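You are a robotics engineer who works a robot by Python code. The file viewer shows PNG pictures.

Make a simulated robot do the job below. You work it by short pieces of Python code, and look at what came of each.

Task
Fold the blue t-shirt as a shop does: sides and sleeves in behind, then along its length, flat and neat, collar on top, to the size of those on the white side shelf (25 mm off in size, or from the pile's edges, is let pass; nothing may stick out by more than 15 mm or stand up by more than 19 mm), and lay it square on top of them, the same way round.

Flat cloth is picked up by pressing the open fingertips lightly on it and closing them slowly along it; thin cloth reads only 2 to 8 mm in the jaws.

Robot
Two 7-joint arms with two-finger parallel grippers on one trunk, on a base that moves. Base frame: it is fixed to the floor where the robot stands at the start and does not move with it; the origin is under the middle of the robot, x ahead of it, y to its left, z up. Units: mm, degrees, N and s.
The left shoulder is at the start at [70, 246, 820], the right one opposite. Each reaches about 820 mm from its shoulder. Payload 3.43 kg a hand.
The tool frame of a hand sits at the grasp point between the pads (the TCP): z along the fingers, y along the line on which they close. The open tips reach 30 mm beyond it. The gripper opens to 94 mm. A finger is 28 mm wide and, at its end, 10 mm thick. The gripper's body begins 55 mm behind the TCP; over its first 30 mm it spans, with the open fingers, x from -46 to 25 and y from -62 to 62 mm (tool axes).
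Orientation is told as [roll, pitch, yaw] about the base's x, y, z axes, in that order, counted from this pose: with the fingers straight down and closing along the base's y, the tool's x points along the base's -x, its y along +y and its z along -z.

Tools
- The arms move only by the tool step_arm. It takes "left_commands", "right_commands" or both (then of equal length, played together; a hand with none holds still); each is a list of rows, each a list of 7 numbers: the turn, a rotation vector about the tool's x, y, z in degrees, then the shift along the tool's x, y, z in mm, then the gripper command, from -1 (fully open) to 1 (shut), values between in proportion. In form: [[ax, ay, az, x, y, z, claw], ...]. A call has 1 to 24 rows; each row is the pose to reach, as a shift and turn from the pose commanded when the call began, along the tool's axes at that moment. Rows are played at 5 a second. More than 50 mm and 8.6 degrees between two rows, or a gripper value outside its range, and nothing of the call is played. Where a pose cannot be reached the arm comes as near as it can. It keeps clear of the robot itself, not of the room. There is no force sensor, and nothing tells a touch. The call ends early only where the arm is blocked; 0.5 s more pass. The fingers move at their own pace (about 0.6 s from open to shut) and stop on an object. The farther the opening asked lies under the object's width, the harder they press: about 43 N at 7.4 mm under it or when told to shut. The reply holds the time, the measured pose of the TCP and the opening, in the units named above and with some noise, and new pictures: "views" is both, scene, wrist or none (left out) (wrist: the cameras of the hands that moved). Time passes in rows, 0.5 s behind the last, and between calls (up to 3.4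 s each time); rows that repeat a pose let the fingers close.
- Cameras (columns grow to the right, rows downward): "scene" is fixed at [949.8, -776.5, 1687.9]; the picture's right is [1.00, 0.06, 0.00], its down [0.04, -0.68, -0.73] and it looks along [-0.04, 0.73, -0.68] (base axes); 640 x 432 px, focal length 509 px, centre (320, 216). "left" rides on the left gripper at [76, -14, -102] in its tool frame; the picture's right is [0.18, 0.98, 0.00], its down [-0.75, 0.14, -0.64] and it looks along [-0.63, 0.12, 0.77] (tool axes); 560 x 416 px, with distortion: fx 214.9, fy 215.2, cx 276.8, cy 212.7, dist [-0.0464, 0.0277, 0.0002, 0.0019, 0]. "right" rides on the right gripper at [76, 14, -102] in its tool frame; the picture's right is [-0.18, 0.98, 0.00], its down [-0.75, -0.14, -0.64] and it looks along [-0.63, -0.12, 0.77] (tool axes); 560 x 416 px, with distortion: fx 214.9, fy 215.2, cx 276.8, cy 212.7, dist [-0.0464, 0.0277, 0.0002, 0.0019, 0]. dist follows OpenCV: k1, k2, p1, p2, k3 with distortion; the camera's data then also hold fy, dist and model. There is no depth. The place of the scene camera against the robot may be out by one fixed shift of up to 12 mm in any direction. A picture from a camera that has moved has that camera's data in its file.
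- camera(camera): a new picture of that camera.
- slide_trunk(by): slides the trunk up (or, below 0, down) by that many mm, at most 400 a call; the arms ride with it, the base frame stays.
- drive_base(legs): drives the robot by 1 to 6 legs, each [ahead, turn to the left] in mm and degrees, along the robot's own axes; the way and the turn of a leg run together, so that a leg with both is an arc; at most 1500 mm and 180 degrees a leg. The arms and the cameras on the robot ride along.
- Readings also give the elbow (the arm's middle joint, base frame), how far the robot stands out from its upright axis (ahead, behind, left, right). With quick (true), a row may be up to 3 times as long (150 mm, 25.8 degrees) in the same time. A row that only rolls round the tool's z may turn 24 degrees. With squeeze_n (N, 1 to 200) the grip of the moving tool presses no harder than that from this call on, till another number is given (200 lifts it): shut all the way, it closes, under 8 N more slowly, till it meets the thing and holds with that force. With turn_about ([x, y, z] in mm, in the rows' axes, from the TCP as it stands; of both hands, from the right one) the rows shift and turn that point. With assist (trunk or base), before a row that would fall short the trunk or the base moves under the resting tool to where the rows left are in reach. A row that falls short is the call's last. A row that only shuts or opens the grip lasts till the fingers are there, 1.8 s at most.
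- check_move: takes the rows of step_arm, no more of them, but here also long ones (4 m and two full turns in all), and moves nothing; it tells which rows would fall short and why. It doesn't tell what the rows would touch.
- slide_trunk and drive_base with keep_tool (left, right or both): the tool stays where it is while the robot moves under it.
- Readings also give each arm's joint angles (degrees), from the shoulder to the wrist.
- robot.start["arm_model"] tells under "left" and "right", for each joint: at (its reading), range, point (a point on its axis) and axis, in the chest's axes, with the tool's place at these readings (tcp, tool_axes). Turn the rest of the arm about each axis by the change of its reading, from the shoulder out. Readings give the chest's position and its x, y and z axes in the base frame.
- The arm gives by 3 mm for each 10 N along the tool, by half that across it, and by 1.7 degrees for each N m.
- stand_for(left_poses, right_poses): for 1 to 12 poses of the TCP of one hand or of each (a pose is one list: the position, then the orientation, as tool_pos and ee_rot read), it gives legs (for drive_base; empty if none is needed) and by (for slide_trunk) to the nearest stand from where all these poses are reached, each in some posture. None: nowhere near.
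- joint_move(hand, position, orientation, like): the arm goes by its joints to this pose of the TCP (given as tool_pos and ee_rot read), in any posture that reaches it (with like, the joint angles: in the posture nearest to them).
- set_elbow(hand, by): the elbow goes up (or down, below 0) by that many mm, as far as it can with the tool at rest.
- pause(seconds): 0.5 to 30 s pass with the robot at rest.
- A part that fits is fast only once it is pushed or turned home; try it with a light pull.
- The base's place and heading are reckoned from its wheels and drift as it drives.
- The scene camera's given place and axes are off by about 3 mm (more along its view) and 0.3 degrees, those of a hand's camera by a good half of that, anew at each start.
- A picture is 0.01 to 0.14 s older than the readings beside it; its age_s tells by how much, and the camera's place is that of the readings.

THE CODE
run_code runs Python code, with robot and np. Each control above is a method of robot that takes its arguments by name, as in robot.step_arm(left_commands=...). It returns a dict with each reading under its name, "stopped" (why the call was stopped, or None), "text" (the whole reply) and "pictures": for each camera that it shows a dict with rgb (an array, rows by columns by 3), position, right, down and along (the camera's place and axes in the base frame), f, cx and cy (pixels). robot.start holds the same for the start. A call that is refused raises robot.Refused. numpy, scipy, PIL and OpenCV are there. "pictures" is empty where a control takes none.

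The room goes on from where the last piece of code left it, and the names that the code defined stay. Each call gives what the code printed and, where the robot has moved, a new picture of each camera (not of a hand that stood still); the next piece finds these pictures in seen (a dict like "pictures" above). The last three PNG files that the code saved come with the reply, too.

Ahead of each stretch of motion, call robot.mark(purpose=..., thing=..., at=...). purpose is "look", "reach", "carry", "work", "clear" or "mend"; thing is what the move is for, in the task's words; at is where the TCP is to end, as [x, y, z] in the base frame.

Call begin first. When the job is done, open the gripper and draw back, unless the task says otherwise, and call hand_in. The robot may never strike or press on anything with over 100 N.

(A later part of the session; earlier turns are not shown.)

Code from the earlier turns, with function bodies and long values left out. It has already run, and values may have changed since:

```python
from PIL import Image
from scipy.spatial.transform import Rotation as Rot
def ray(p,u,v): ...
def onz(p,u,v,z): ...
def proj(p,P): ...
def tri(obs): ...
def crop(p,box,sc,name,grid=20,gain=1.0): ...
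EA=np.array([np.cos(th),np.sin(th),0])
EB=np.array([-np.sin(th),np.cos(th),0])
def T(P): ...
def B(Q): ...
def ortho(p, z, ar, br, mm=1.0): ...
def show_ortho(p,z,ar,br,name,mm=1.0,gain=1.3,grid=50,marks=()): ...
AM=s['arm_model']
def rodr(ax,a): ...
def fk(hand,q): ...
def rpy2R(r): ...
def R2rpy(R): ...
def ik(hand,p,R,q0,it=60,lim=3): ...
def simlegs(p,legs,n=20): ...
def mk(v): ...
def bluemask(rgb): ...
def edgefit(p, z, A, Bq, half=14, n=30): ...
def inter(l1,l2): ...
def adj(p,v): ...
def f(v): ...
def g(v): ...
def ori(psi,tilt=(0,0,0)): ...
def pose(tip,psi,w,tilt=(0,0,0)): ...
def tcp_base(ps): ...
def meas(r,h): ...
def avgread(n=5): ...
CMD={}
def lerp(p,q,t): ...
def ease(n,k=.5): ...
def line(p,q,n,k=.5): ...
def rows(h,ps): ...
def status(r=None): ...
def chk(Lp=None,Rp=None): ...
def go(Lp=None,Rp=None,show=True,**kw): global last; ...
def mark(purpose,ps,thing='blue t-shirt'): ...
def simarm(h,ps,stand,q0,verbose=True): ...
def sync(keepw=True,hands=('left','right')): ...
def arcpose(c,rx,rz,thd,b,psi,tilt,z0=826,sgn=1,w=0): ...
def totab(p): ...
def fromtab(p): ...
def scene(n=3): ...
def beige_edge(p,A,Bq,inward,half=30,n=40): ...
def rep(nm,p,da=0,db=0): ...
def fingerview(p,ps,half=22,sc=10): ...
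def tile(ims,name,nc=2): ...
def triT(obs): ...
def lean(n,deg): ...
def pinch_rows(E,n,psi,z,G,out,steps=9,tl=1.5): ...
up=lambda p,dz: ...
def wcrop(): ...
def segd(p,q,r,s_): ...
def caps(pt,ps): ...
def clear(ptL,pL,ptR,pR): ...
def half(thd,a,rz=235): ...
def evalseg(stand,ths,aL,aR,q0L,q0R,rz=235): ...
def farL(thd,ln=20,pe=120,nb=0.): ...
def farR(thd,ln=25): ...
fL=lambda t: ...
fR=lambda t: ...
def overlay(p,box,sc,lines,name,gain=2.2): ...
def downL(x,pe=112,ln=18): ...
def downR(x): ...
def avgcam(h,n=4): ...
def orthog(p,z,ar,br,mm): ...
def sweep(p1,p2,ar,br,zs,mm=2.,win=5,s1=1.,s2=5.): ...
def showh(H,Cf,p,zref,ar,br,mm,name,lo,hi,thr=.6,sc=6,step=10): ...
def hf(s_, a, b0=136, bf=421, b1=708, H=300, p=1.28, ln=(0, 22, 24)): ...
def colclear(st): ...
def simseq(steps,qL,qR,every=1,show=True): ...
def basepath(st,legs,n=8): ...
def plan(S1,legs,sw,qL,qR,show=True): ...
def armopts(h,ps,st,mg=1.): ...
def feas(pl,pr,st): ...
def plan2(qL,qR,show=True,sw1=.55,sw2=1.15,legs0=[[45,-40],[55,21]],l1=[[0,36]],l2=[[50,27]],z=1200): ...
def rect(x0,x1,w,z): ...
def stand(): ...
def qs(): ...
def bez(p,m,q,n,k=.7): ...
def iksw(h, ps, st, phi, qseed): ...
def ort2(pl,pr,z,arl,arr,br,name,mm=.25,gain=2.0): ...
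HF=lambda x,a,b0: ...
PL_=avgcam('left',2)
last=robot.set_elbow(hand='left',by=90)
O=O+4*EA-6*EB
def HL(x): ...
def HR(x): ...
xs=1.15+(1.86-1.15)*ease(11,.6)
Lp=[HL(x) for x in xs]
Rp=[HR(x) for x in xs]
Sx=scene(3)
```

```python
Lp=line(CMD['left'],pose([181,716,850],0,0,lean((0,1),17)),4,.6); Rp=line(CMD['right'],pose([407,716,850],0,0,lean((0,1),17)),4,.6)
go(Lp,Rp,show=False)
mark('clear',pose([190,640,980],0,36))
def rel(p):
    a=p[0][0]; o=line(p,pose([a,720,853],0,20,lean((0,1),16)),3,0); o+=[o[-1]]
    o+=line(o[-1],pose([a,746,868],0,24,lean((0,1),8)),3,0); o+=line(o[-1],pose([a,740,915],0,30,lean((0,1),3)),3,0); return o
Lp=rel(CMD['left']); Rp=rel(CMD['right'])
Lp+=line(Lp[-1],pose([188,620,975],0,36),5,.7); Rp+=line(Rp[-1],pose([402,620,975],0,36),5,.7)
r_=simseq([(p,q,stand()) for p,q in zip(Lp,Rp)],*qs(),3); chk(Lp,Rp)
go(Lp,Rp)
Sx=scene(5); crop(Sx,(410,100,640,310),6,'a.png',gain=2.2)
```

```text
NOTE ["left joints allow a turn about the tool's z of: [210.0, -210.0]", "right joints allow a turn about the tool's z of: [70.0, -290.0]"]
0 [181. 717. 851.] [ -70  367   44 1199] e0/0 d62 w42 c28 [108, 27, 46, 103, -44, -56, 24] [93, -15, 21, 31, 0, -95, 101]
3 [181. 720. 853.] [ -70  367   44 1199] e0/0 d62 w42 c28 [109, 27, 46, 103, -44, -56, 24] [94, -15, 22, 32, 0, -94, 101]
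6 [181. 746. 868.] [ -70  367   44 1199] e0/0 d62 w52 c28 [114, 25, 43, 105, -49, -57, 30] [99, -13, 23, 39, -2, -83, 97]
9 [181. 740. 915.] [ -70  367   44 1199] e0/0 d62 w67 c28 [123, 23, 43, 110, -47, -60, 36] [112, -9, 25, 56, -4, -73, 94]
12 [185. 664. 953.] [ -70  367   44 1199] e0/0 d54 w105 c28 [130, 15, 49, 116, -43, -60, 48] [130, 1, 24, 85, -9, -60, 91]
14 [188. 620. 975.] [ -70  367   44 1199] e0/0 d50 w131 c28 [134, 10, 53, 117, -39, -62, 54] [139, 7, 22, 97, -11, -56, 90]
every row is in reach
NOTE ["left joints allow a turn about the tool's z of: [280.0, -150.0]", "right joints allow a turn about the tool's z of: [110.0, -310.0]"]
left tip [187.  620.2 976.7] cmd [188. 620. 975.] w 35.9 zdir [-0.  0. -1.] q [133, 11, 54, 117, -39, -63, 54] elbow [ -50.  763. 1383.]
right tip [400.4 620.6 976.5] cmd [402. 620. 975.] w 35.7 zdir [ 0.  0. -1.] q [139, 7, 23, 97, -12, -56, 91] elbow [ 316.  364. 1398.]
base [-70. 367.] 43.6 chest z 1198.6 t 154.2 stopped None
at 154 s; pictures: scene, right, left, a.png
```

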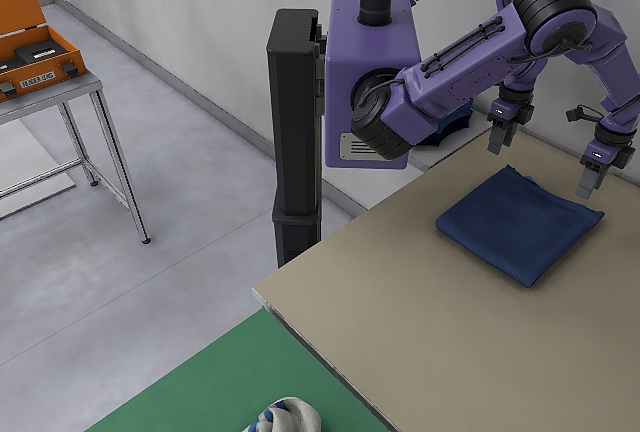

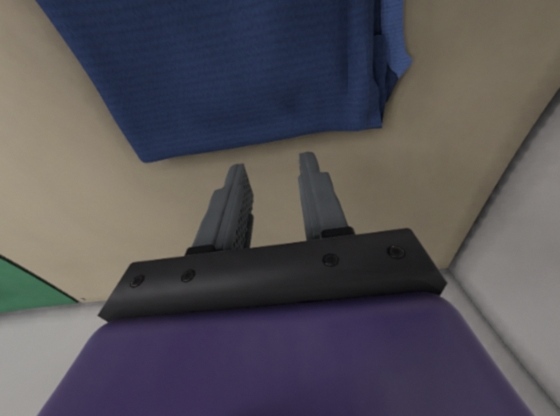

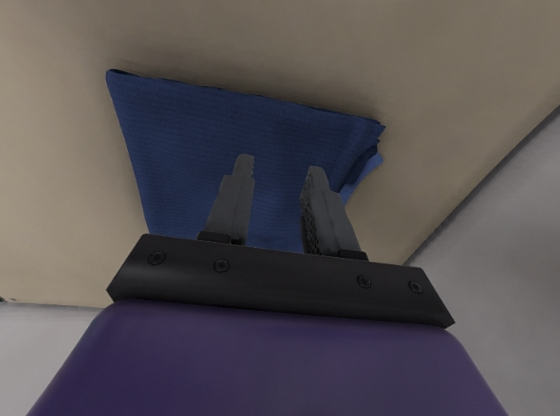

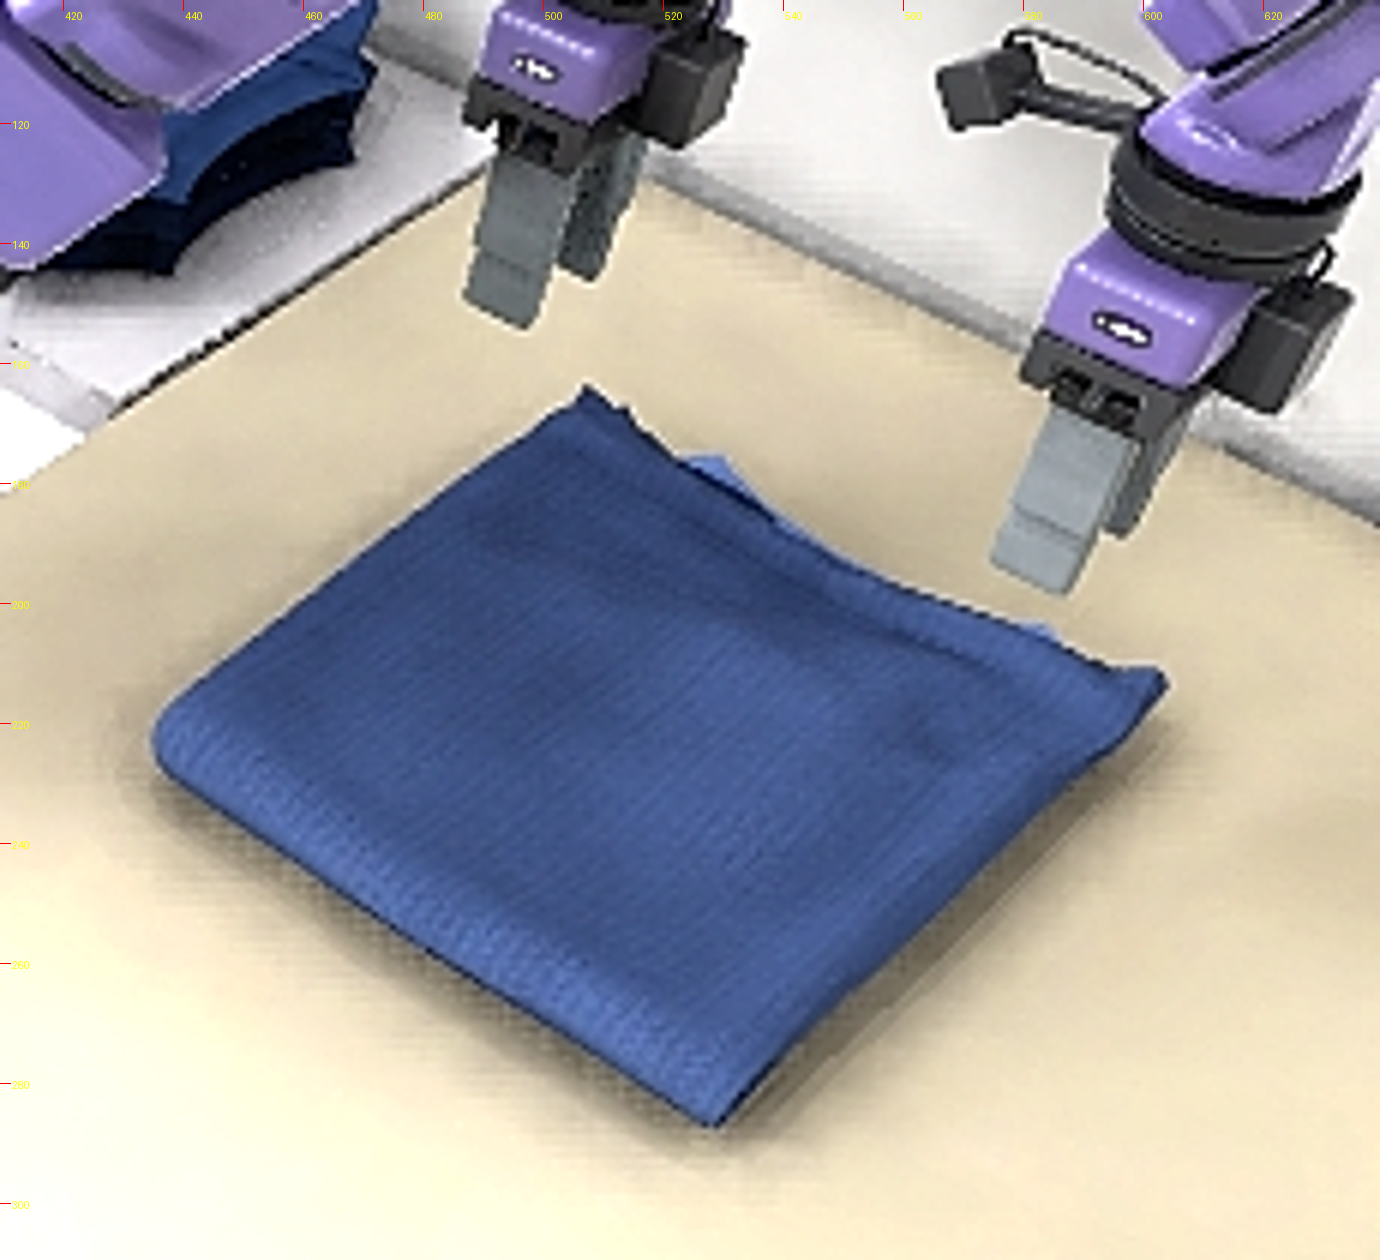

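```python
PW={h:avgcam(h,4) for h in('left','right')}; Sx=scene(8)
rep('L',PW['left']); rep('R',PW['right'])
show_ortho(PW['left'],842,(120,470),(380,820),'t1.png',gain=2.6,mm=.5,grid=25); show_ortho(PW['right'],842,(120,470),(380,820),'t2.png',gain=2.6,mm=.5,grid=25)
tile([Image.open('t1.png'),Image.open('t2.png')],'a.png')
crop(PW['left'],(80,50,400,240),5,'b.png',gain=3); crop(PW['right'],(100,0,430,180),5,'c.png',gain=3)
```

```text
L
R | side b=-0.7 at a=643 slope -1.25 n8
at 154 s; pictures: a.png, b.png, c.png
```

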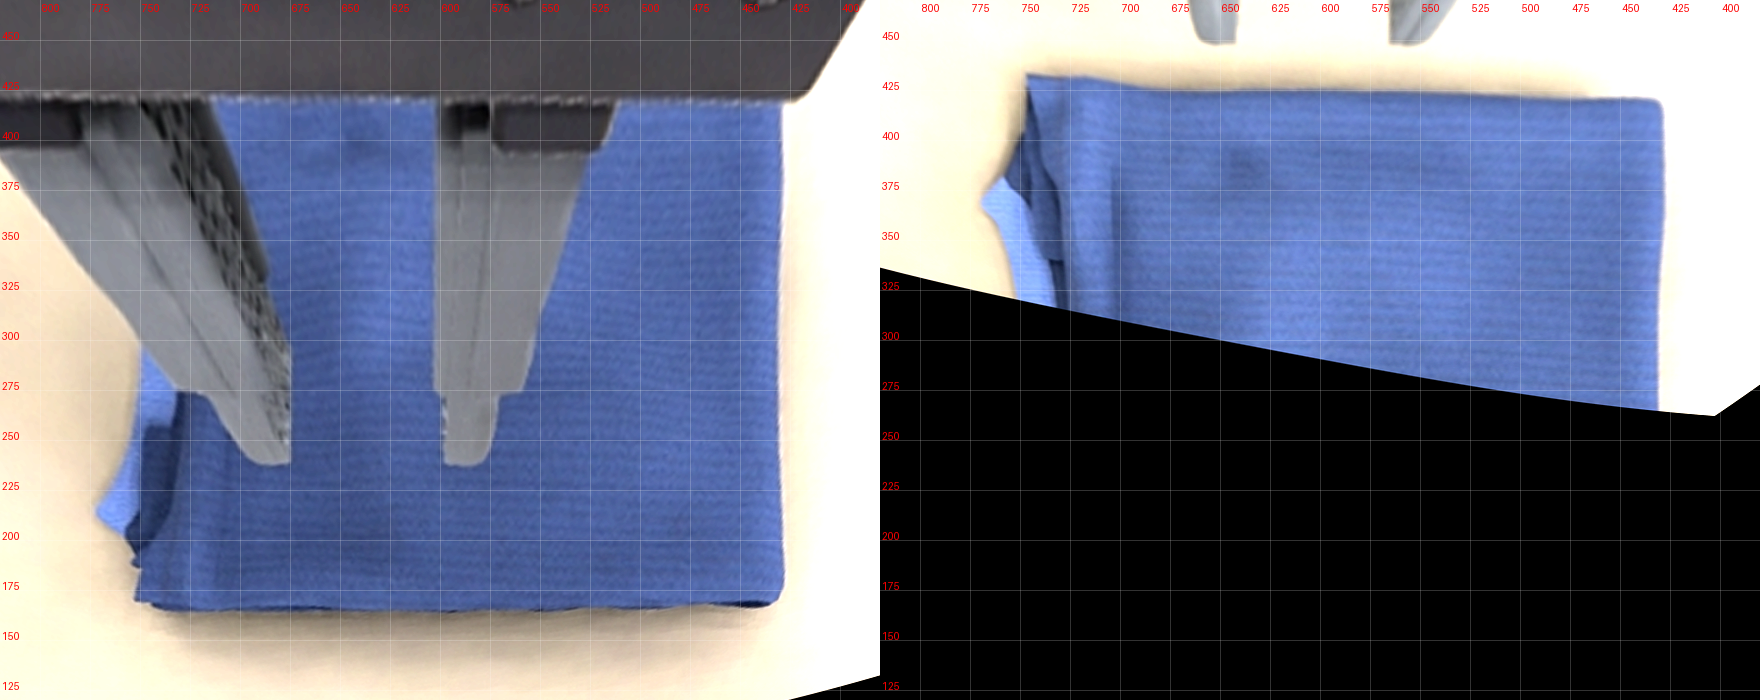

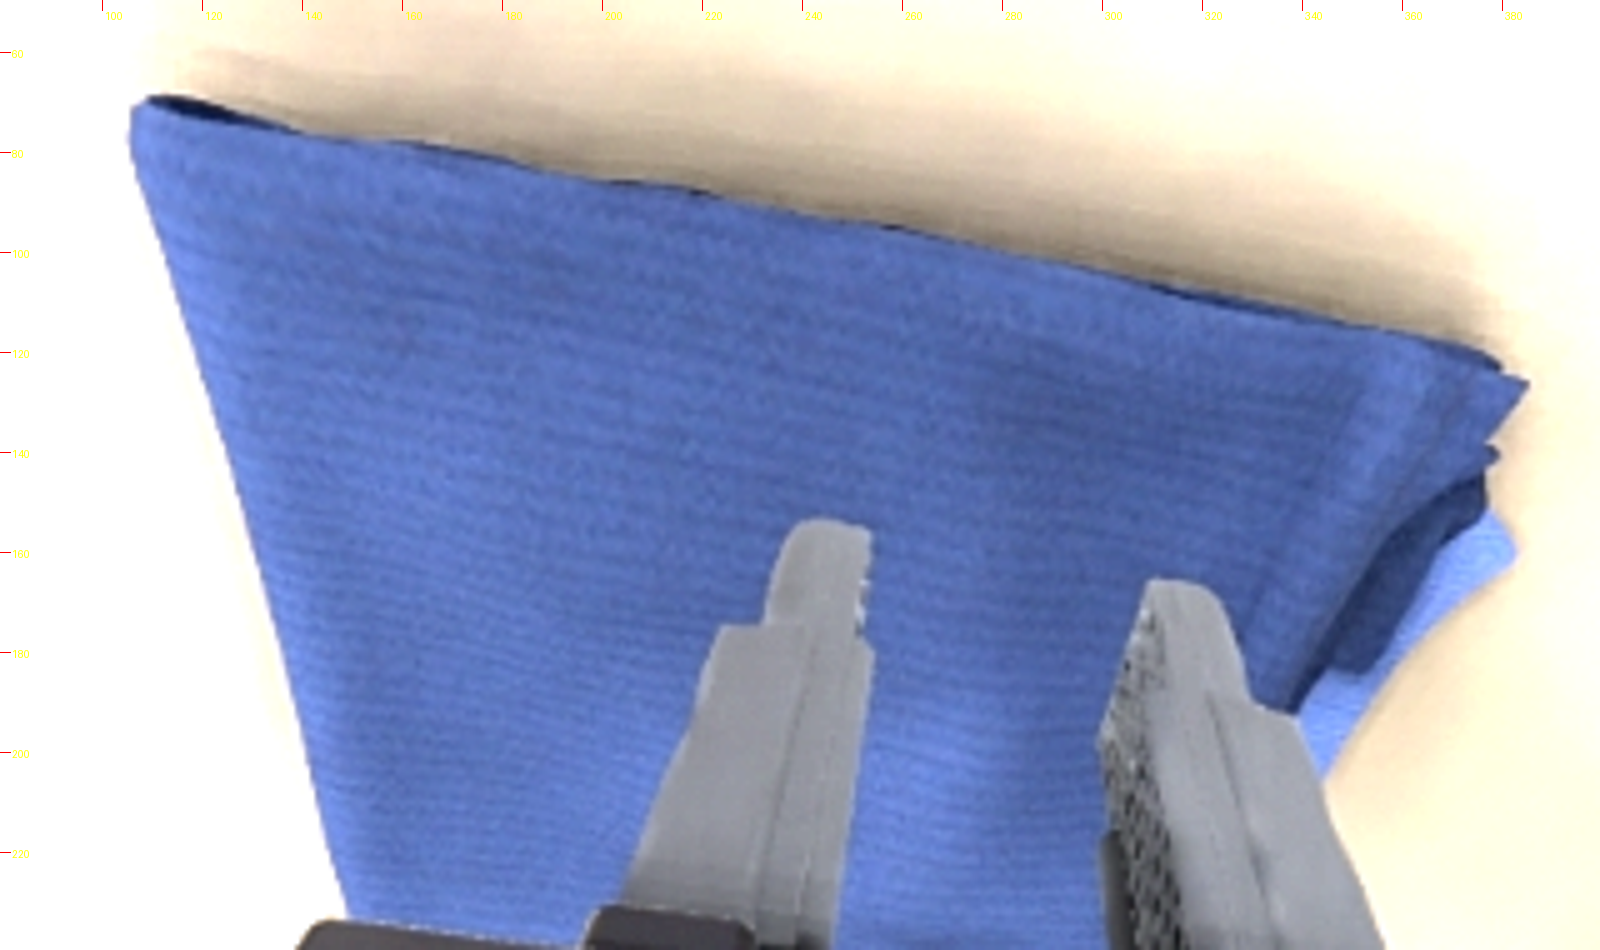

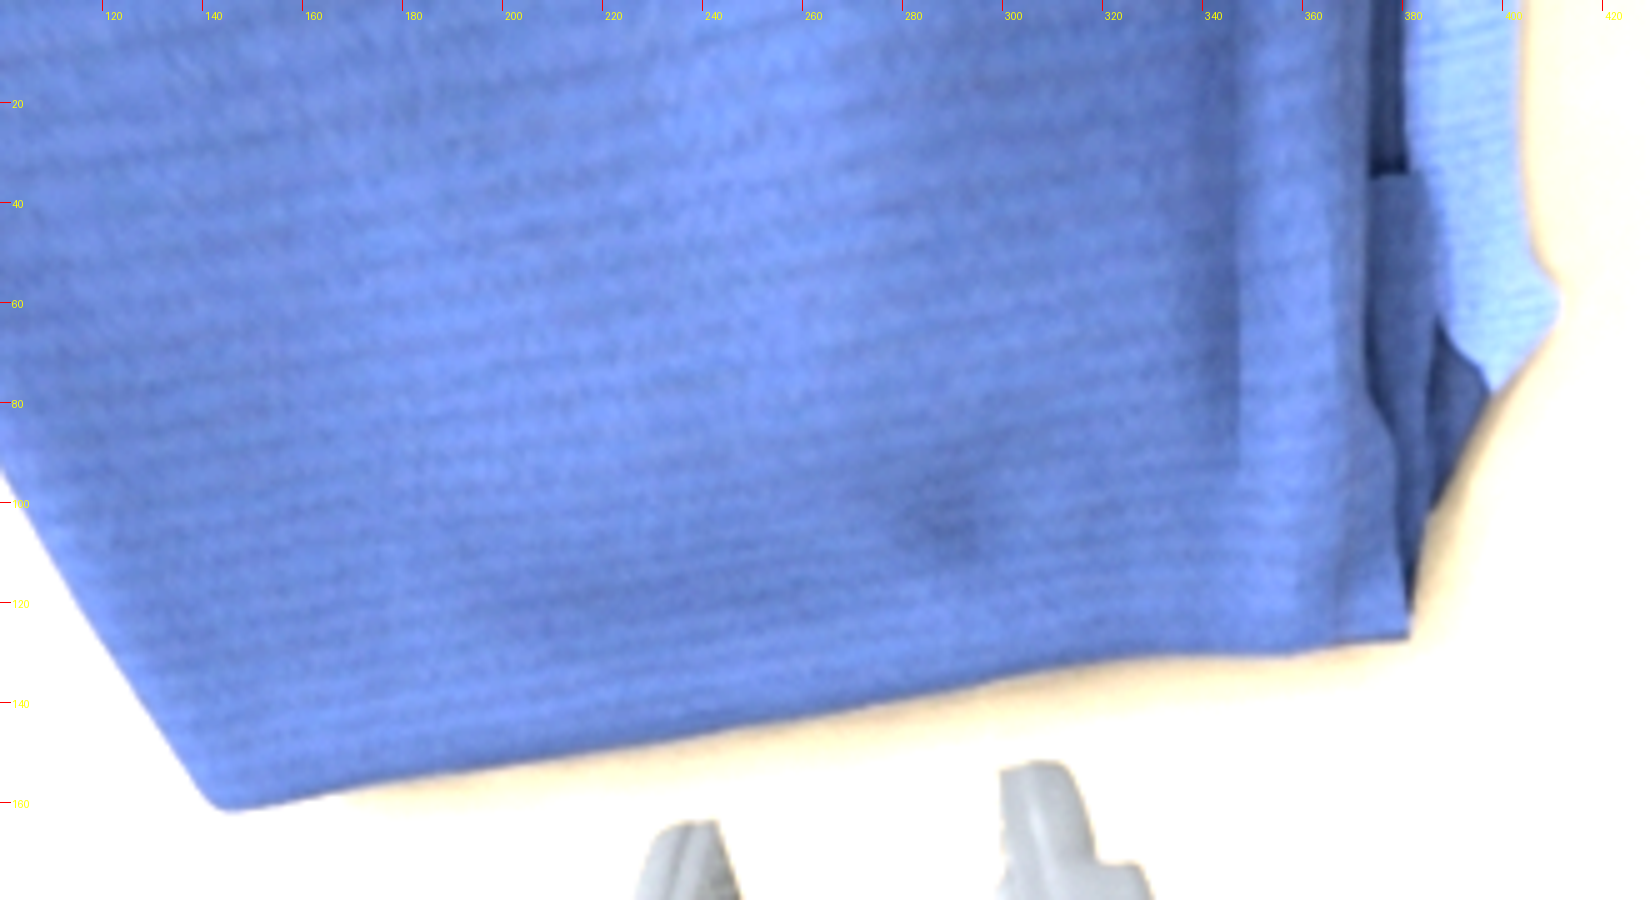

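```python
from scipy.interpolate import PchipInterpolator as PC
DS=[0,.12,.3,.52,.74,.89,1]
DA=PC(DS,[10,-35,-100,-190,-270,-320,-344]); DZ=PC(DS,[1200,1172,1140,1078,985,925,896])
def drape(x,b,ln=(50,40),lb=8):
    tl=Rot.from_rotvec(np.radians(lean((-1,0),np.interp(x,[0,1],ln)))).as_matrix()@Rot.from_rotvec(np.radians(lean((0,-1),lb))).as_matrix()
    return (np.array([float(DA(x)),b,float(DZ(x))]),tl@ori(90),0.)
xs=np.linspace(0,1,13)
for z in(1200,1255):
  print('z',z)
  for ca in(-170,-200,-230,-260):
    for cb in(350,400,450):
      line_=[]
      for hd in(85,95,100,105,110,115,125):
        st=(ca,cb,hd,z); line_.append(''.join(feas(drape(x,690),drape(x,886),st) for x in xs) if colclear(st)>5 else ' '*13)
      print('%4d %d'%(ca,cb),' | '.join(line_))
for u in[(355,218),(300,180),(200,100)]: print(T(onz(Sx,*u,0)).round(0))
```

```text
z 1200
-170 350 xxx.......... | xooo22....... | oooo112...... | oooo11124.... |               |               |              
-170 400 oo23......... | ooo222....... | oo222224..... | ooo2222235... |               |               |              
-170 450 o223......... | 22222........ | 222222....... | x222222...... |               |               |              
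-200 350 xxxx4........ | xooo123...... | oooo11225.... | oooo000124... | ooooo000123.. | xoooo00001224 | ..xo211111111
-200 400 xoo22........ | ooo22224..... | ooo222224.... | 1ooo1111246.. | x11o111012357 | .x11110001224 | ...x100000001
-200 450 oo22......... | 222222....... | x22222....... | xx22222...5.. | .xo2222122456 | ..x2221112234 | ....x11000112
-230 350 xxxoo4....... | xoooo1235.... | xoooo11225... | ooooo001224.. | xoooo00001235 | .oooo00000122 | ...xo21112111
-230 400 xoo222....... | oooo22224.... | oooo1212246.. | xooo11112245. | xx1o111012234 | .xx1110001122 | ....x00011111
-230 450 ooo22........ | x22222....... | xx22222...... | .xx222212.457 | ..xo221112245 | ...x111101223 | ....x21000111
-260 350 xxxoo24...... | xoooo11235... | xoooo001235.. | xooooo0012245 | .xoooo0001122 | ..xoo10011111 | ....o22222222
-260 400 xooo223...... | oooo1112357.. | xoooo1112246. | xxooo11012245 | .xx1110001223 | ..xx110000112 | .....x1112222
-260 450 oooo22....... | xx22222...... | xxx22221..... | .xxx221112345 | ..xx111101223 | ...xx11100122 | .....x1011111
z 1255
-170 350 oo24......... | oo0123....... | oo001235..... | oo0000225.... |               |               |              
-170 400 o222......... | o111224...... | o1111224..... | o11111224.... |               |               |              
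-170 450 222.......... | 2222......... | 12222........ | x11111...6... |               |               |              
-200 350 xo224........ | ooo01235..... | oo0001235.... | ooo0001225... | ooo00001224.. | xo2111000123. | ..o3222222211
-200 400 o1223........ | o1111235..... | oo1111235.... | oo110012247.. | x10000012246. | xx10000012235 | ..xx211111111
-200 450 o222......... | 11222........ | x11111....... | x1111112356.. | xx1111012346. | xxx1110012345 | ..xx100111122
-230 350 xoo224....... | oooo01246.... | ooo0001235... | oooo0001235.. | xoo111001224. | .xo2211111122 | ...5432222222
-230 400 oo1123....... | oo1111235.... | oo11001235... | xo0000012357. | xx10000012345 | .xx1100111223 | ...x222222222
-230 450 o1222........ | x11111....... | x111111...7.. | xx1111012356. | xxx1110122345 | .xxx110012233 | ...xx11122212
-260 350 xooo225...... | oooo002246... | oooo0001236.. | xooo11001235. | .xoo211111223 | ..x4222222112 | ....643322222
-260 400 oo11123...... | ooo1001235... | xoo00001235.. | xx21000012355 | .xx2110111223 | ..xx211111122 | ....x32222222
-260 450 oo1112....... | xx11111...7.. | xx1111122357. | xxx1110122355 | .xxx110012234 | ..xxx10112222 | ....xx2222222
[-566.  986.    0.]
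[-963.  986.    0.]
[-2004.  1059.     0.]
at 154 s; pictures: none, as the robot has not moved
```

```python
status()
```

```text
left tip [187.  620.2 976.7] cmd [188. 620. 975.] w 35.9 zdir [-0.  0. -1.] q [133, 11, 54, 117, -39, -63, 54] elbow [ -50.  763. 1383.]
right tip [400.4 620.6 976.5] cmd [402. 620. 975.] w 35.7 zdir [ 0.  0. -1.] q [139, 7, 23, 97, -12, -56, 91] elbow [ 316.  364. 1398.]
base [-70. 367.] 43.6 chest z 1198.6 t 154.2 stopped None
at 154 s; pictures: none, as the robot has not moved
```

```python
sc=scene(4); Image.fromarray(sc['rgb']).resize((1280,864),Image.BICUBIC).save('s.png')
pL=avgcam('left'); pR=avgcam('right')
tile([Image.fromarray(np.clip(p['rgb']*1.5,0,255).astype(np.uint8)).resize((840,624),Image.BICUBIC) for p in (pL,pR)],'w.png')
show_ortho(sc,840,(-450,500),(300,1000),'o.png',mm=1.0,gain=1.6)
rep('L',pL); rep('R',pR)
```

```text
L
R | side b=-1.2 at a=643 slope -1.04 n8
at 154 s; pictures: s.png, w.png, o.png
```

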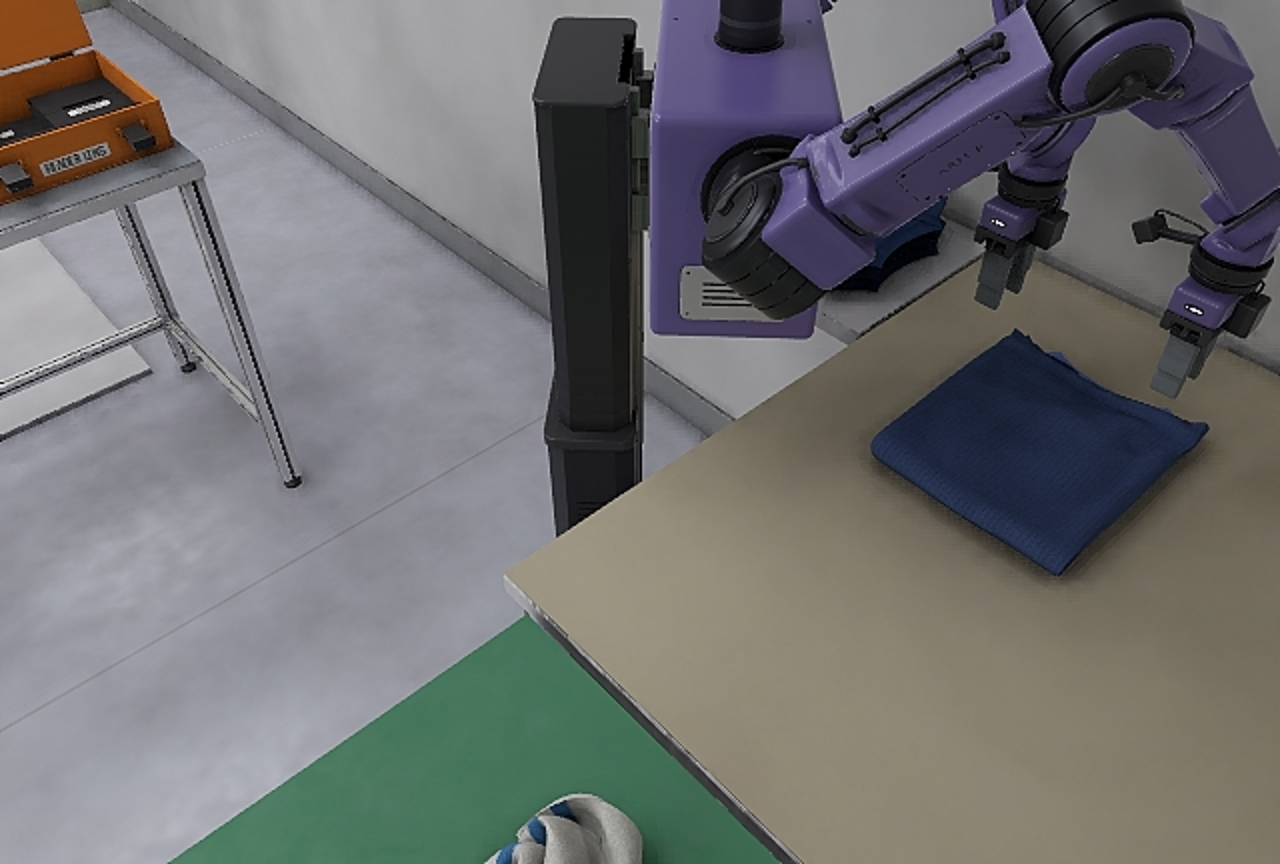

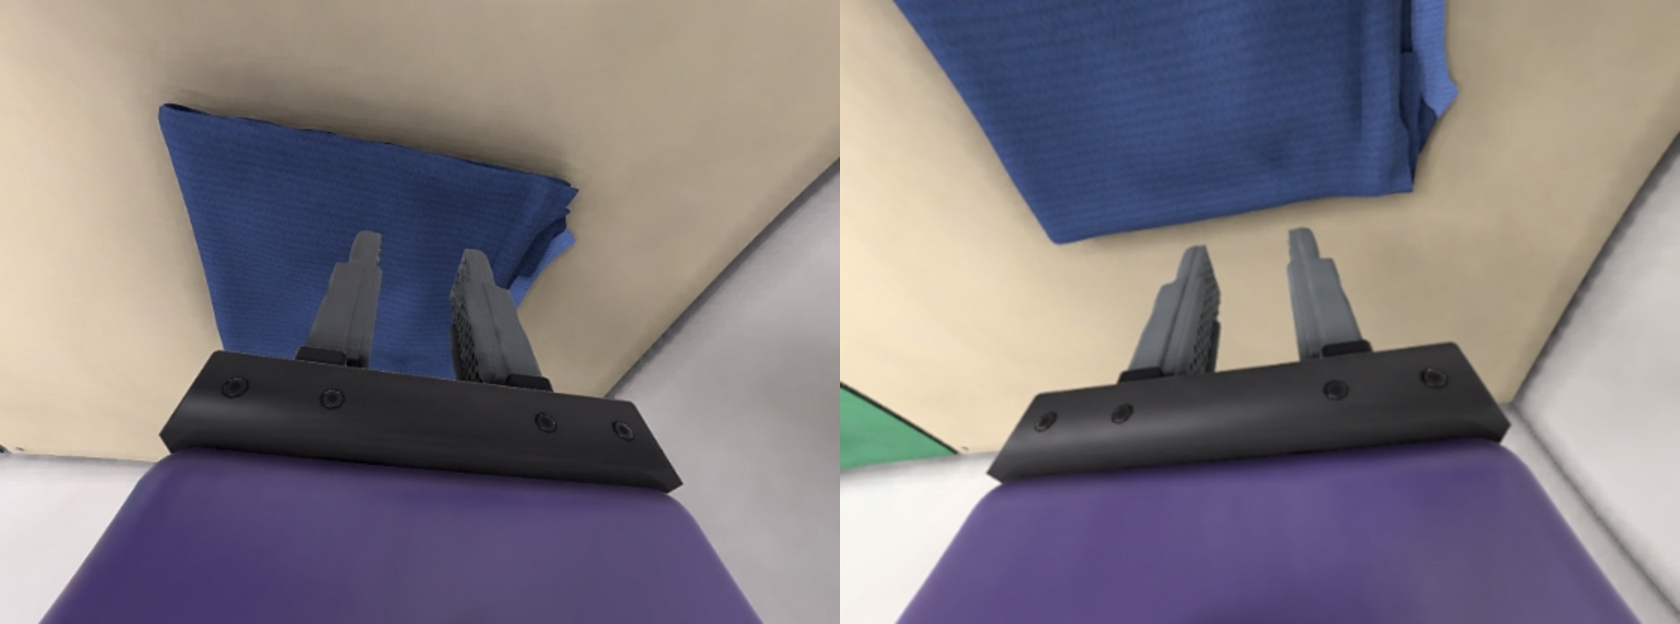

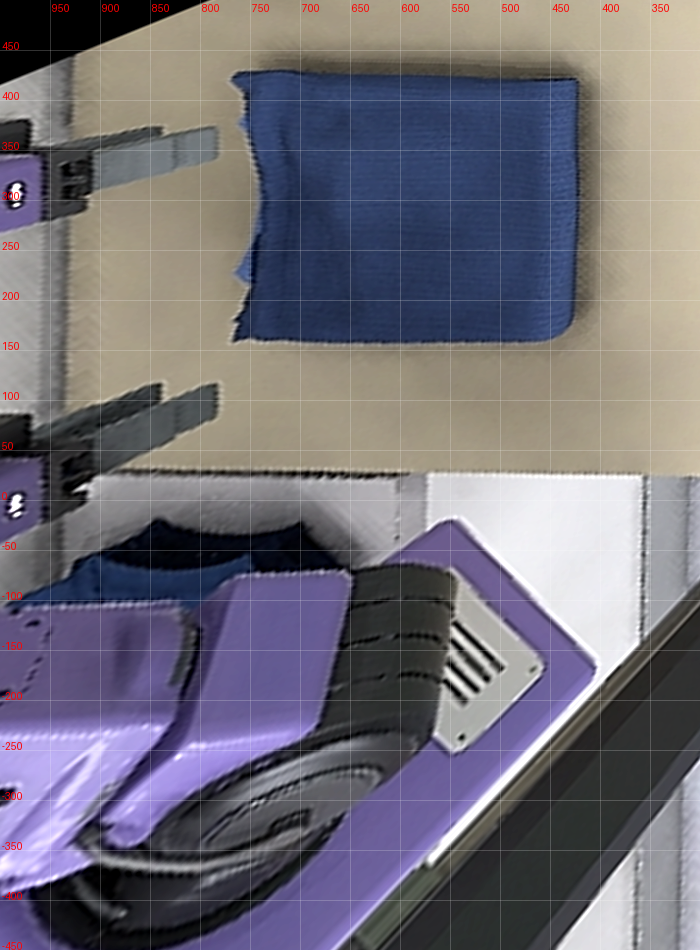

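```python
print([(round(float(DA(x))),round(float(DZ(x)))) for x in np.linspace(0,1,11)])
ims=[]
for p,z in((pL,838),(pR,838),(sc,838)):
    show_ortho(p,z,(130,460),(390,820),'t.png',mm=0.7,gain=1.6,grid=25); ims.append(Image.open('t.png').copy())
tile(ims,'o.png',nc=2)
```

```text
[(10, 1200), (-28, 1176), (-64, 1158), (-100, 1140), (-141, 1115), (-182, 1085), (-220, 1047), (-256, 1002), (-291, 960), (-323, 922), (-344, 896)]
at 154 s; pictures: t.png, o.png
```

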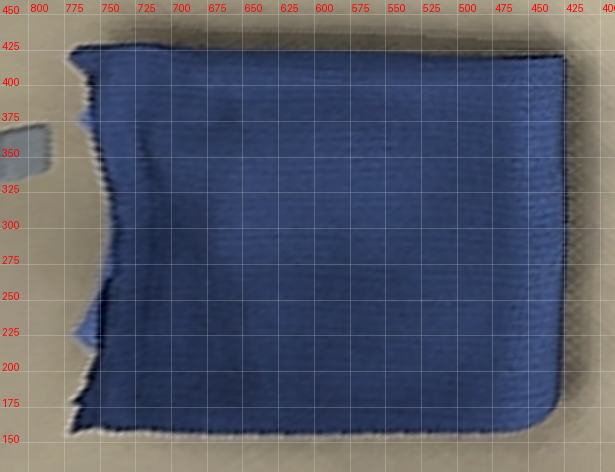

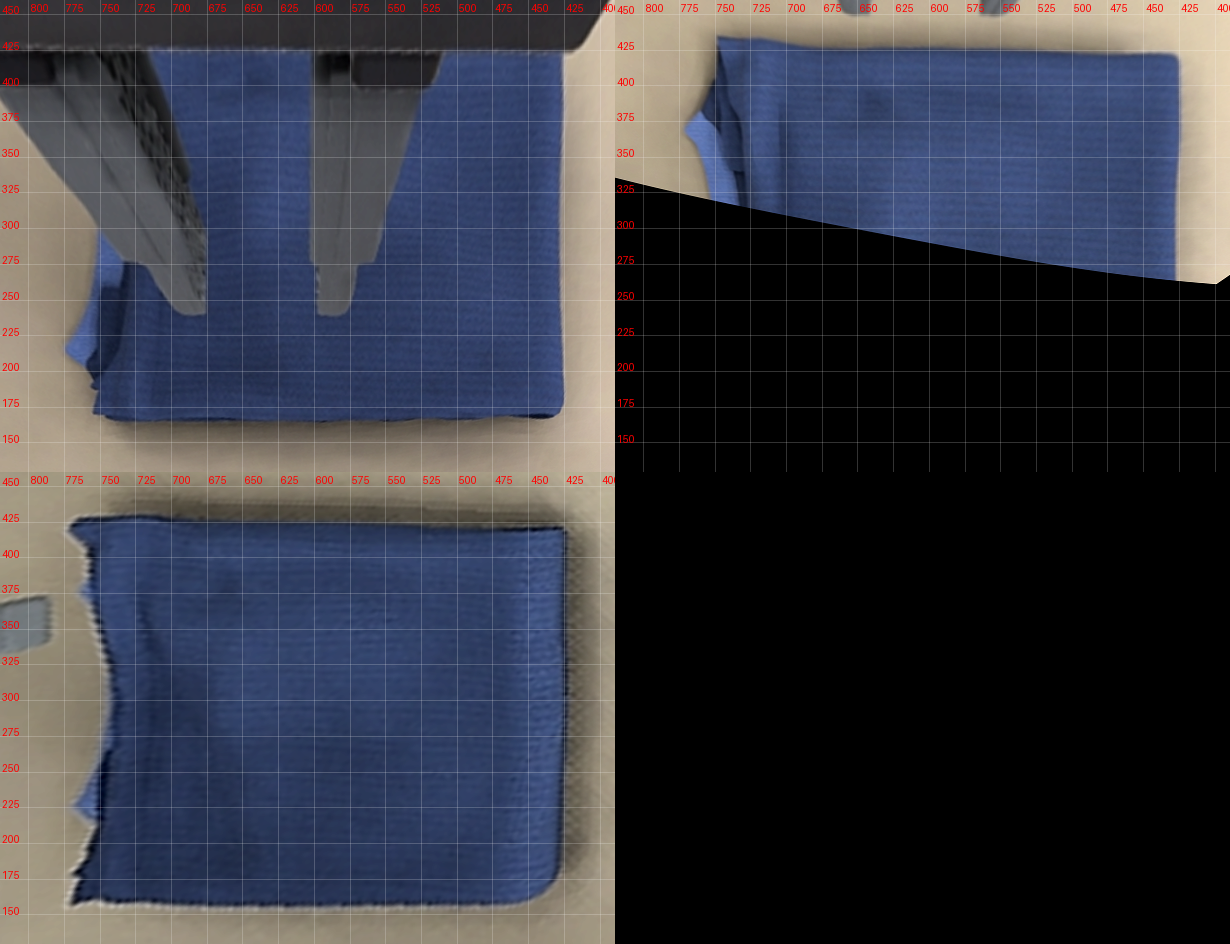

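```python
def ride(ps,s0,s1):
    # pose carried rigidly by the robot from stand s0 to stand s1
    Rz=Rot.from_euler('z',s1[2]-s0[2],degrees=True).as_matrix()
    return (Rz@(ps[0]-np.array([s0[0],s0[1],s0[3]]))+np.array([s1[0],s1[1],s1[3]]),Rz@ps[1],ps[2])
S0=stand(); qL0,qR0=qs()
aL,aR=195,392; bc=793; hs=(aR-aL)/2
sL,cL=pinch_rows((aL,427),(0,-1),0,821,40,5); sR,cR=pinch_rows((aR,427),(0,-1),0,821,40,5)
def whole(SF,ln=(50,40),dz=15,show=True,every=3):
    SF=(*SF[:3],S0[3])
    dl0=up(drape(0,bc-hs,ln),dz); dr0=up(drape(0,bc+hs,ln),dz)
    kl,kr=ride(dl0,SF,S0),ride(dr0,SF,S0)
    steps=[(a,b,S0) for a,b in zip(line(CMD['left'],sL,4),line(CMD['right'],sR,4))]+[(cL[-1],cR[-1],S0)]
    steps+=[(a,b,S0) for a,b in zip(line(cL[-1],kl,12),line(cR[-1],kr,12))]
    steps+=[(drape(x,bc-hs,ln),drape(x,bc+hs,ln),SF) for x in np.linspace(0,1,11)]
    if show: print('carry',kl[0].round(0),kr[0].round(0),kl[1][:,2].round(2))
    return simseq(steps,qL0,qR0,every,show)
r,_,_=whole((-215,380,110),every=2)
```

```text
carry [ 309.  286. 1215.] [ 489.  365. 1215.] [ 0.43 -0.64 -0.64]
0 [189. 584. 944.] [ -70  367   44 1199] e0/0 d47 w150 c28 [130, 3, 54, 117, -44, -57, 60] [139, 9, 19, 105, -17, -48, 88]
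2 [194. 478. 852.] [ -70  367   44 1199] e0/0 d37 w228 c28 [120, -20, 55, 107, -55, -50, 78] [135, 12, 6, 121, -34, -21, 83]
4 [195. 460. 821.] [ -70  367   44 1199] e0/0 d33 w199 c28 [102, -17, 58, 103, -68, -63, 88] [131, 10, 3, 121, -38, -13, 82]
6 [209. 439. 868.] [ -70  367   44 1199] e0/0 d31 w184 c28 [105, -13, 64, 105, -65, -63, 89] [139, 10, 4, 123, -35, -26, 83]
8 [229. 409. 938.] [ -70  367   44 1199] e0/0 d29 w169 c28 [108, -8, 73, 107, -61, -61, 91] [150, 9, 5, 123, -29, -45, 82]
10 [ 252.  373. 1018.] [ -70  367   44 1199] e0/0 d28 w160 c28 [111, -6, 82, 107, -58, -59, 94] [160, 7, 6, 122, -22, -65, 80]
12 [ 275.  338. 1098.] [ -70  367   44 1199] e0/0 d28 w163 c28 [113, -5, 90, 104, -56, -55, 98] [167, 5, 6, 119, -19, -82, 77]
14 [ 295.  307. 1168.] [ -70  367   44 1199] e0/0 d29 w173 c28 [116, -6, 95, 100, -56, -51, 103] [167, 26, 19, 115, -24, -118, 96]
16 [ 309.  286. 1215.] [ -70  367   44 1199] e0/0 d19 w184 c28 [118, -8, 99, 96, -58, -48, 106] [167, 31, 24, 113, -20, -137, 102]
18 [ -28.  694. 1176.] [-215  380  110 1199] e0/0 d31 w15 c50 [116, -1, 94, 105, -62, -44, 106] [159, 28, 29, 113, -21, -132, 106]
20 [-100.  694. 1140.] [-215  380  110 1199] e0/0 d31 w15 c50 [112, 11, 91, 117, -64, -44, 103] [149, 18, 35, 106, -18, -126, 109]
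22 [-182.  694. 1085.] [-215  380  110 1199] e0/0 d31 w15 c50 [105, 27, 86, 127, -66, -45, 94] [137, 7, 40, 95, -17, -122, 112]
24 [-256.  694. 1002.] [-215  380  110 1199] e0/0 d31 w15 c50 [96, 40, 78, 132, -73, -44, 81] [122, -4, 41, 80, -20, -117, 114]
26 [-323.  694.  922.] [-215  380  110 1199] e0/0 d31 w15 c50 [87, 50, 72, 129, -75, -42, 64] [105, -16, 40, 57, -22, -117, 113]
27 [-344.  694.  896.] [-215  380  110 1199] e0/0 d31 w15 c50 [84, 53, 70, 127, -75, -42, 58] [98, -20, 39, 47, -23, -118, 111]
at 154 s; pictures: none, as the robot has not moved
```

```python
print(AM['left']['range'],AM['right']['range'])
def tp(h,v):
    m=meas(last,h); return m[0]+m[1]@np.array(v,float)
lines=[]
for h in('left','right'):
    lines.append([tp(h,(0,0,0)),tp(h,(0,0,-220))])
    for z in(-110,-150):
        lines.append([tp(h,(0,0,z)),tp(h,(-75,0,z))]); lines.append([tp(h,(-75,-20,z)),tp(h,(-75,20,z))])
    lines.append([tp(h,(0,0,-132)),tp(h,(76,14 if h=='right' else -14,-132))])
overlay(sc,(470,60,640,210),7,lines,'o.png',gain=2.0)
```

```text
[[-66.0, 170.0], [-23.0, 147.0], [-147.0, 147.0], [2.0, 144.0], [-164.0, 164.0], [-164.0, 164.0], [-172.0, 172.0]] [[-66.0, 170.0], [-23.0, 147.0], [-147.0, 147.0], [2.0, 144.0], [-164.0, 164.0], [-164.0, 164.0], [-172.0, 172.0]]
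at 154 s; pictures: o.png
```

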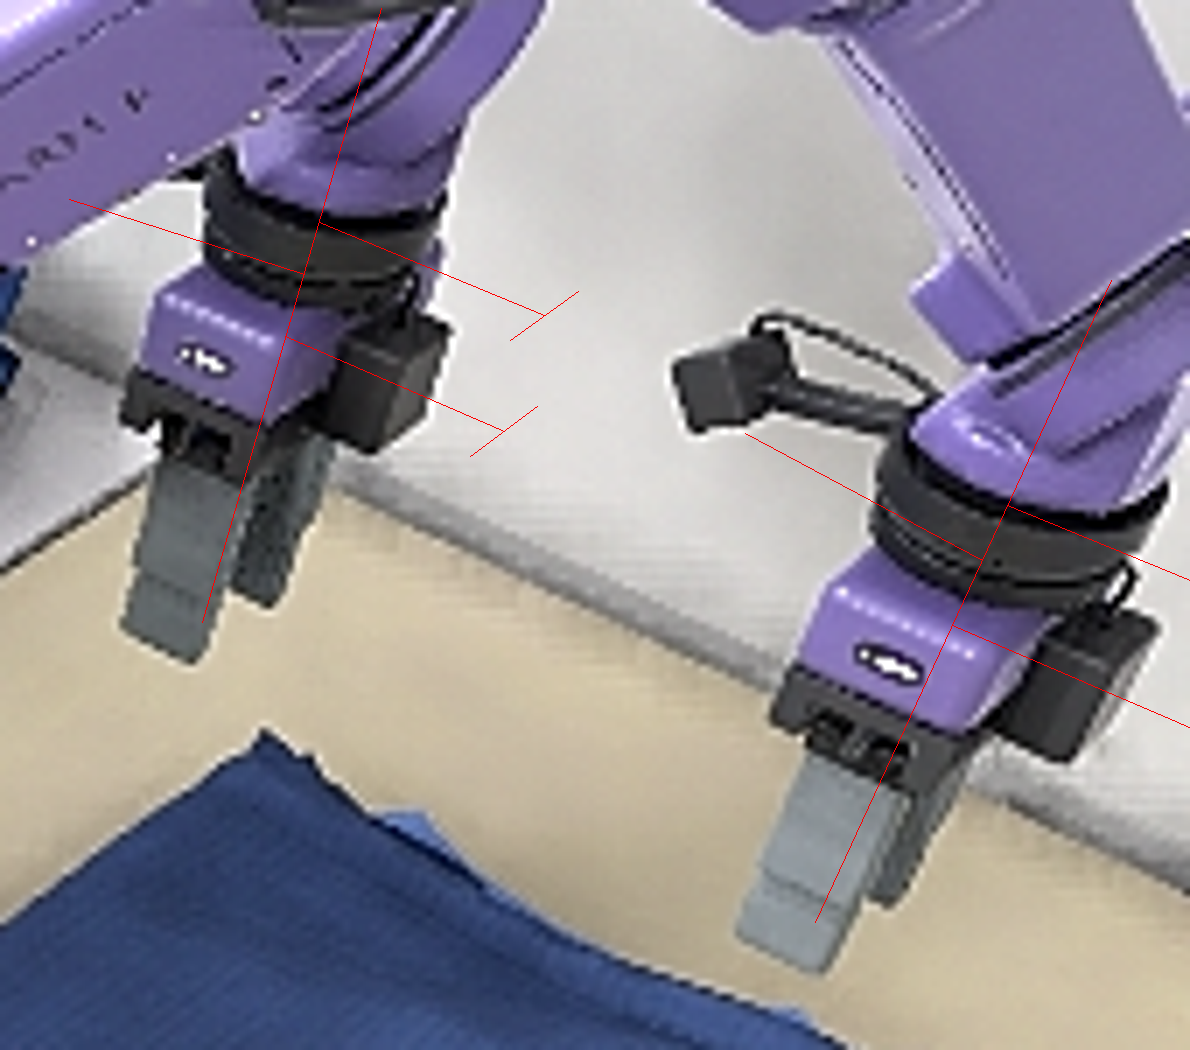

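```python
def chkall(SF,ln=(50,40),dz=15,lb=7,a0=0):
    SF=(*SF[:3],S0[3])
    dl0=up(drape(a0,bc-hs,ln,lb),dz); dr0=up(drape(a0,bc+hs,ln,lb),dz)
    kl,kr=ride(dl0,SF,S0),ride(dr0,SF,S0)
    Lp=line(CMD['left'],sL,3)+line(cL[-1],kl,9); Rp=line(CMD['right'],sR,3)+line(cR[-1],kr,9)
    xs=np.linspace(a0,1,11)
    Lp+=[ride(drape(x,bc-hs,ln,lb),SF,S0) for x in xs]; Rp+=[ride(drape(x,bc+hs,ln,lb),SF,S0) for x in xs]
    e=lambda p:(p[0]-70*p[1][:,2]+[-10,0,0],p[1],22)
    Lp.append(ride(e(drape(1,bc-hs,ln,lb)),SF,S0)); Rp.append(ride(e(drape(1,bc+hs,ln,lb)),SF,S0))
    r=robot.check_move(left_commands=rows('left',Lp),right_commands=rows('right',Rp))
    return r
r=chkall((-215,380,110)); print(r.keys()); print(r['text'])
```

```text
dict_keys(['stopped', 'text', 'right hand would fall short', 'pictures'])
right hand would fall short: row 24 (row 24: joint 2 at its end (1 is at the shoulder); short by 19.0 mm and 0.0 degrees; no clear posture reaches the last pose from here; it does with the base 300.0 mm ahead and 0.0 to the left and the trunk moved by -150.0; it does with the tool turned by [29.0, -8.0, 3.0] degrees about the base axes; with assist the robot looks for a place from which the rows are in reach)
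at 154 s; pictures: scene
```

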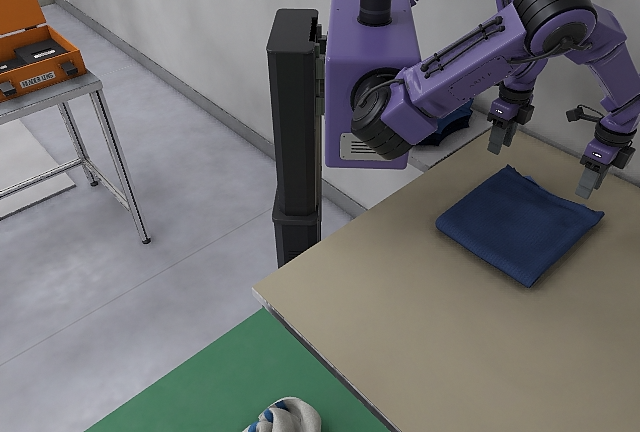

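```python
import time
t0=time.time()
for SF in [(-215,380,114),(-215,380,118),(-235,380,110),(-235,380,114),(-235,400,114),(-255,380,110),(-215,400,116),(-215,420,120),(-235,420,118),(-255,400,114)]:
    r=chkall(SF); print(SF,'col',round(colclear((*SF,1199))),r['text'][:230].replace('\n',' | '))
print(time.time()-t0)
```

```text
(-215, 380, 114) col 42 every row is in reach
(-215, 380, 118) col 34 left hand would fall short: row 9, 10, 11, 12, 13, 14 (row 9: the arm would meet the robot's body; short by 11.0 mm and 1.0 degrees; another posture of the arm reaches the last pose; with assist the robot looks for a place from wh
(-235, 380, 110) col 70 every row is in reach
(-235, 380, 114) col 62 right hand would fall short: row 12 (row 12: joint 1, 6 at its end (1 is at the shoulder); short by 4.0 mm and 1.0 degrees; the last pose is in reach with the trunk moved by -50.0 mm; with assist the robot looks for a place from w
(-235, 400, 114) col 62 left hand would fall short: row 9, 10, 11, 12, 13, 14, 15 (row 9: the arm would meet the robot's body; short by 61.0 mm and 8.0 degrees; another posture of the arm reaches the last pose; with assist the robot looks for a place fro
(-255, 380, 110) col 90 every row is in reach
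(-215, 400, 116) col 38 left hand would fall short: row 9, 10, 11, 12, 13, 14, 15 (row 9: the arm would meet the robot's body; short by 57.0 mm and 8.0 degrees; another posture of the arm reaches the last pose; with assist the robot looks for a place fro
(-215, 420, 120) col 31 left hand would fall short: row 7, 8, 9, 10, 11, 12, 13, 14, 15, 16 (row 7: the arm would meet the robot's body; short by 34.0 mm and 4.0 degrees; another posture of the arm reaches the last pose; with assist the robot looks for a
(-235, 420, 118) col 54 left hand would fall short: row 7, 8, 9, 10, 11, 12, 13, 14, 15, 16, 17 (row 7: the arm would meet the robot's body; short by 37.0 mm and 5.0 degrees; another posture of the arm reaches the last pose; with assist the robot looks f
(-255, 400, 114) col 82 left hand would fall short: row 8, 9, 10, 11, 12, 13, 14, 15, 16 (row 8: the arm would meet the robot's body; short by 39.0 mm and 5.0 degrees; another posture of the arm reaches the last pose; with assist the robot looks for a pl
21.125396251678467
at 154 s; pictures: scene
```

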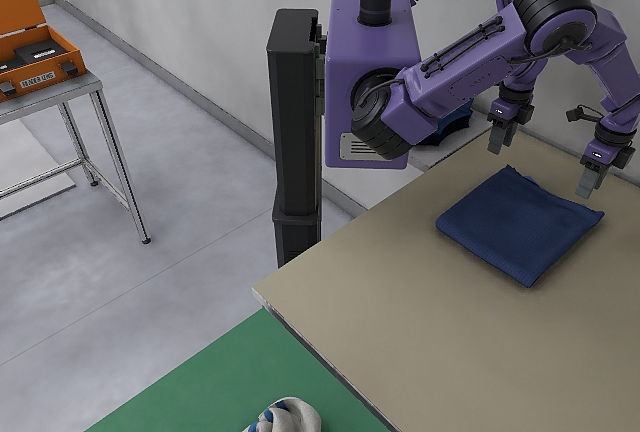

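```python
def chkall(SF,ln=(50,40),dz=15,lb=7,db=-25):
    SF=(*SF[:3],S0[3])
    dl0=up(drape(0,bc-hs+db,ln,lb),dz); dr0=up(drape(0,bc+hs+db,ln,lb),dz)
    kl,kr=ride(dl0,SF,S0),ride(dr0,SF,S0)
    Lp=line(CMD['left'],sL,3)+line(cL[-1],kl,9); Rp=line(CMD['right'],sR,3)+line(cR[-1],kr,9)
    xs=np.linspace(0,1,11)
    Lp+=[ride(drape(x,bc-hs,ln,lb),SF,S0) for x in xs]; Rp+=[ride(drape(x,bc+hs,ln,lb),SF,S0) for x in xs]
    e=lambda p:(p[0]-70*p[1][:,2]+[-10,0,0],p[1],22)
    Lp.append(ride(e(drape(1,bc-hs,ln,lb)),SF,S0)); Rp.append(ride(e(drape(1,bc+hs,ln,lb)),SF,S0))
    r=robot.check_move(left_commands=rows('left',Lp),right_commands=rows('right',Rp))
    return r
import re
def short(t):
    if t.startswith('every'): return 'OK'
    return ' '.join(m[0][0]+':'+m[1].replace(' ','') for m in re.findall(r'(left|right) hand would fall short: row ([0-9, ]+)',t))
t0=time.time()
for b_ in(345,):
  for a_ in(-230,-260,-290):
    print(b_,a_,[(h_,short(chkall((a_,b_,h_))['text'])) for h_ in(102,106,110,114)])
for b_ in(365,):
  for a_ in(-230,-260,-290):
    print(b_,a_,[(h_,short(chkall((a_,b_,h_))['text'])) for h_ in(102,106,110)])
print(time.time()-t0)
```

```text
345 -230 [(102, 'r:23,24'), (106, 'r:24'), (110, 'r:24'), (114, 'OK')]
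345 -260 [(102, 'r:24'), (106, 'r:24'), (110, 'OK'), (114, 'l:12,13 r:12')]
345 -290 [(102, 'r:24'), (106, 'OK'), (110, 'l:10,13'), (114, 'l:10,11,12,13,14 r:11,12,13')]
365 -230 [(102, 'r:23,24'), (106, 'r:24'), (110, 'r:24')]
365 -260 [(102, 'r:24'), (106, 'OK'), (110, 'OK')]
365 -290 [(102, 'OK'), (106, 'OK'), (110, 'l:11,12,13 r:12')]
24.637029886245728
at 154 s; pictures: scene
```

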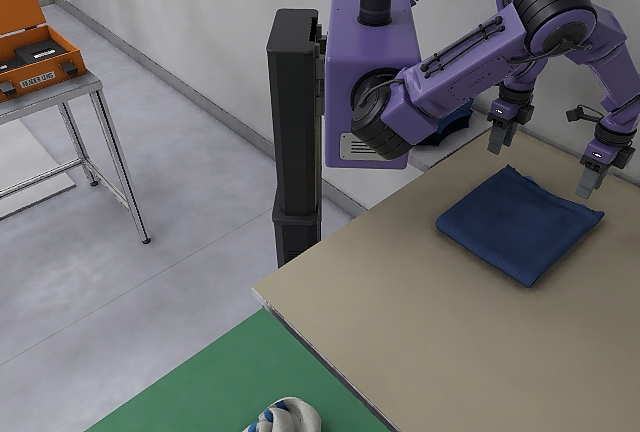

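```python
p0=robot.start['pictures']['scene']
crop(p0,(230,40,520,260),4,'o.png',gain=1.4)
show_ortho(dict(sc,rgb=p0['rgb']),878,(-480,60),(580,1000),'t.png',mm=0.6,gain=1.8,grid=50)
```

```text
at 154 s; pictures: o.png, t.png
```

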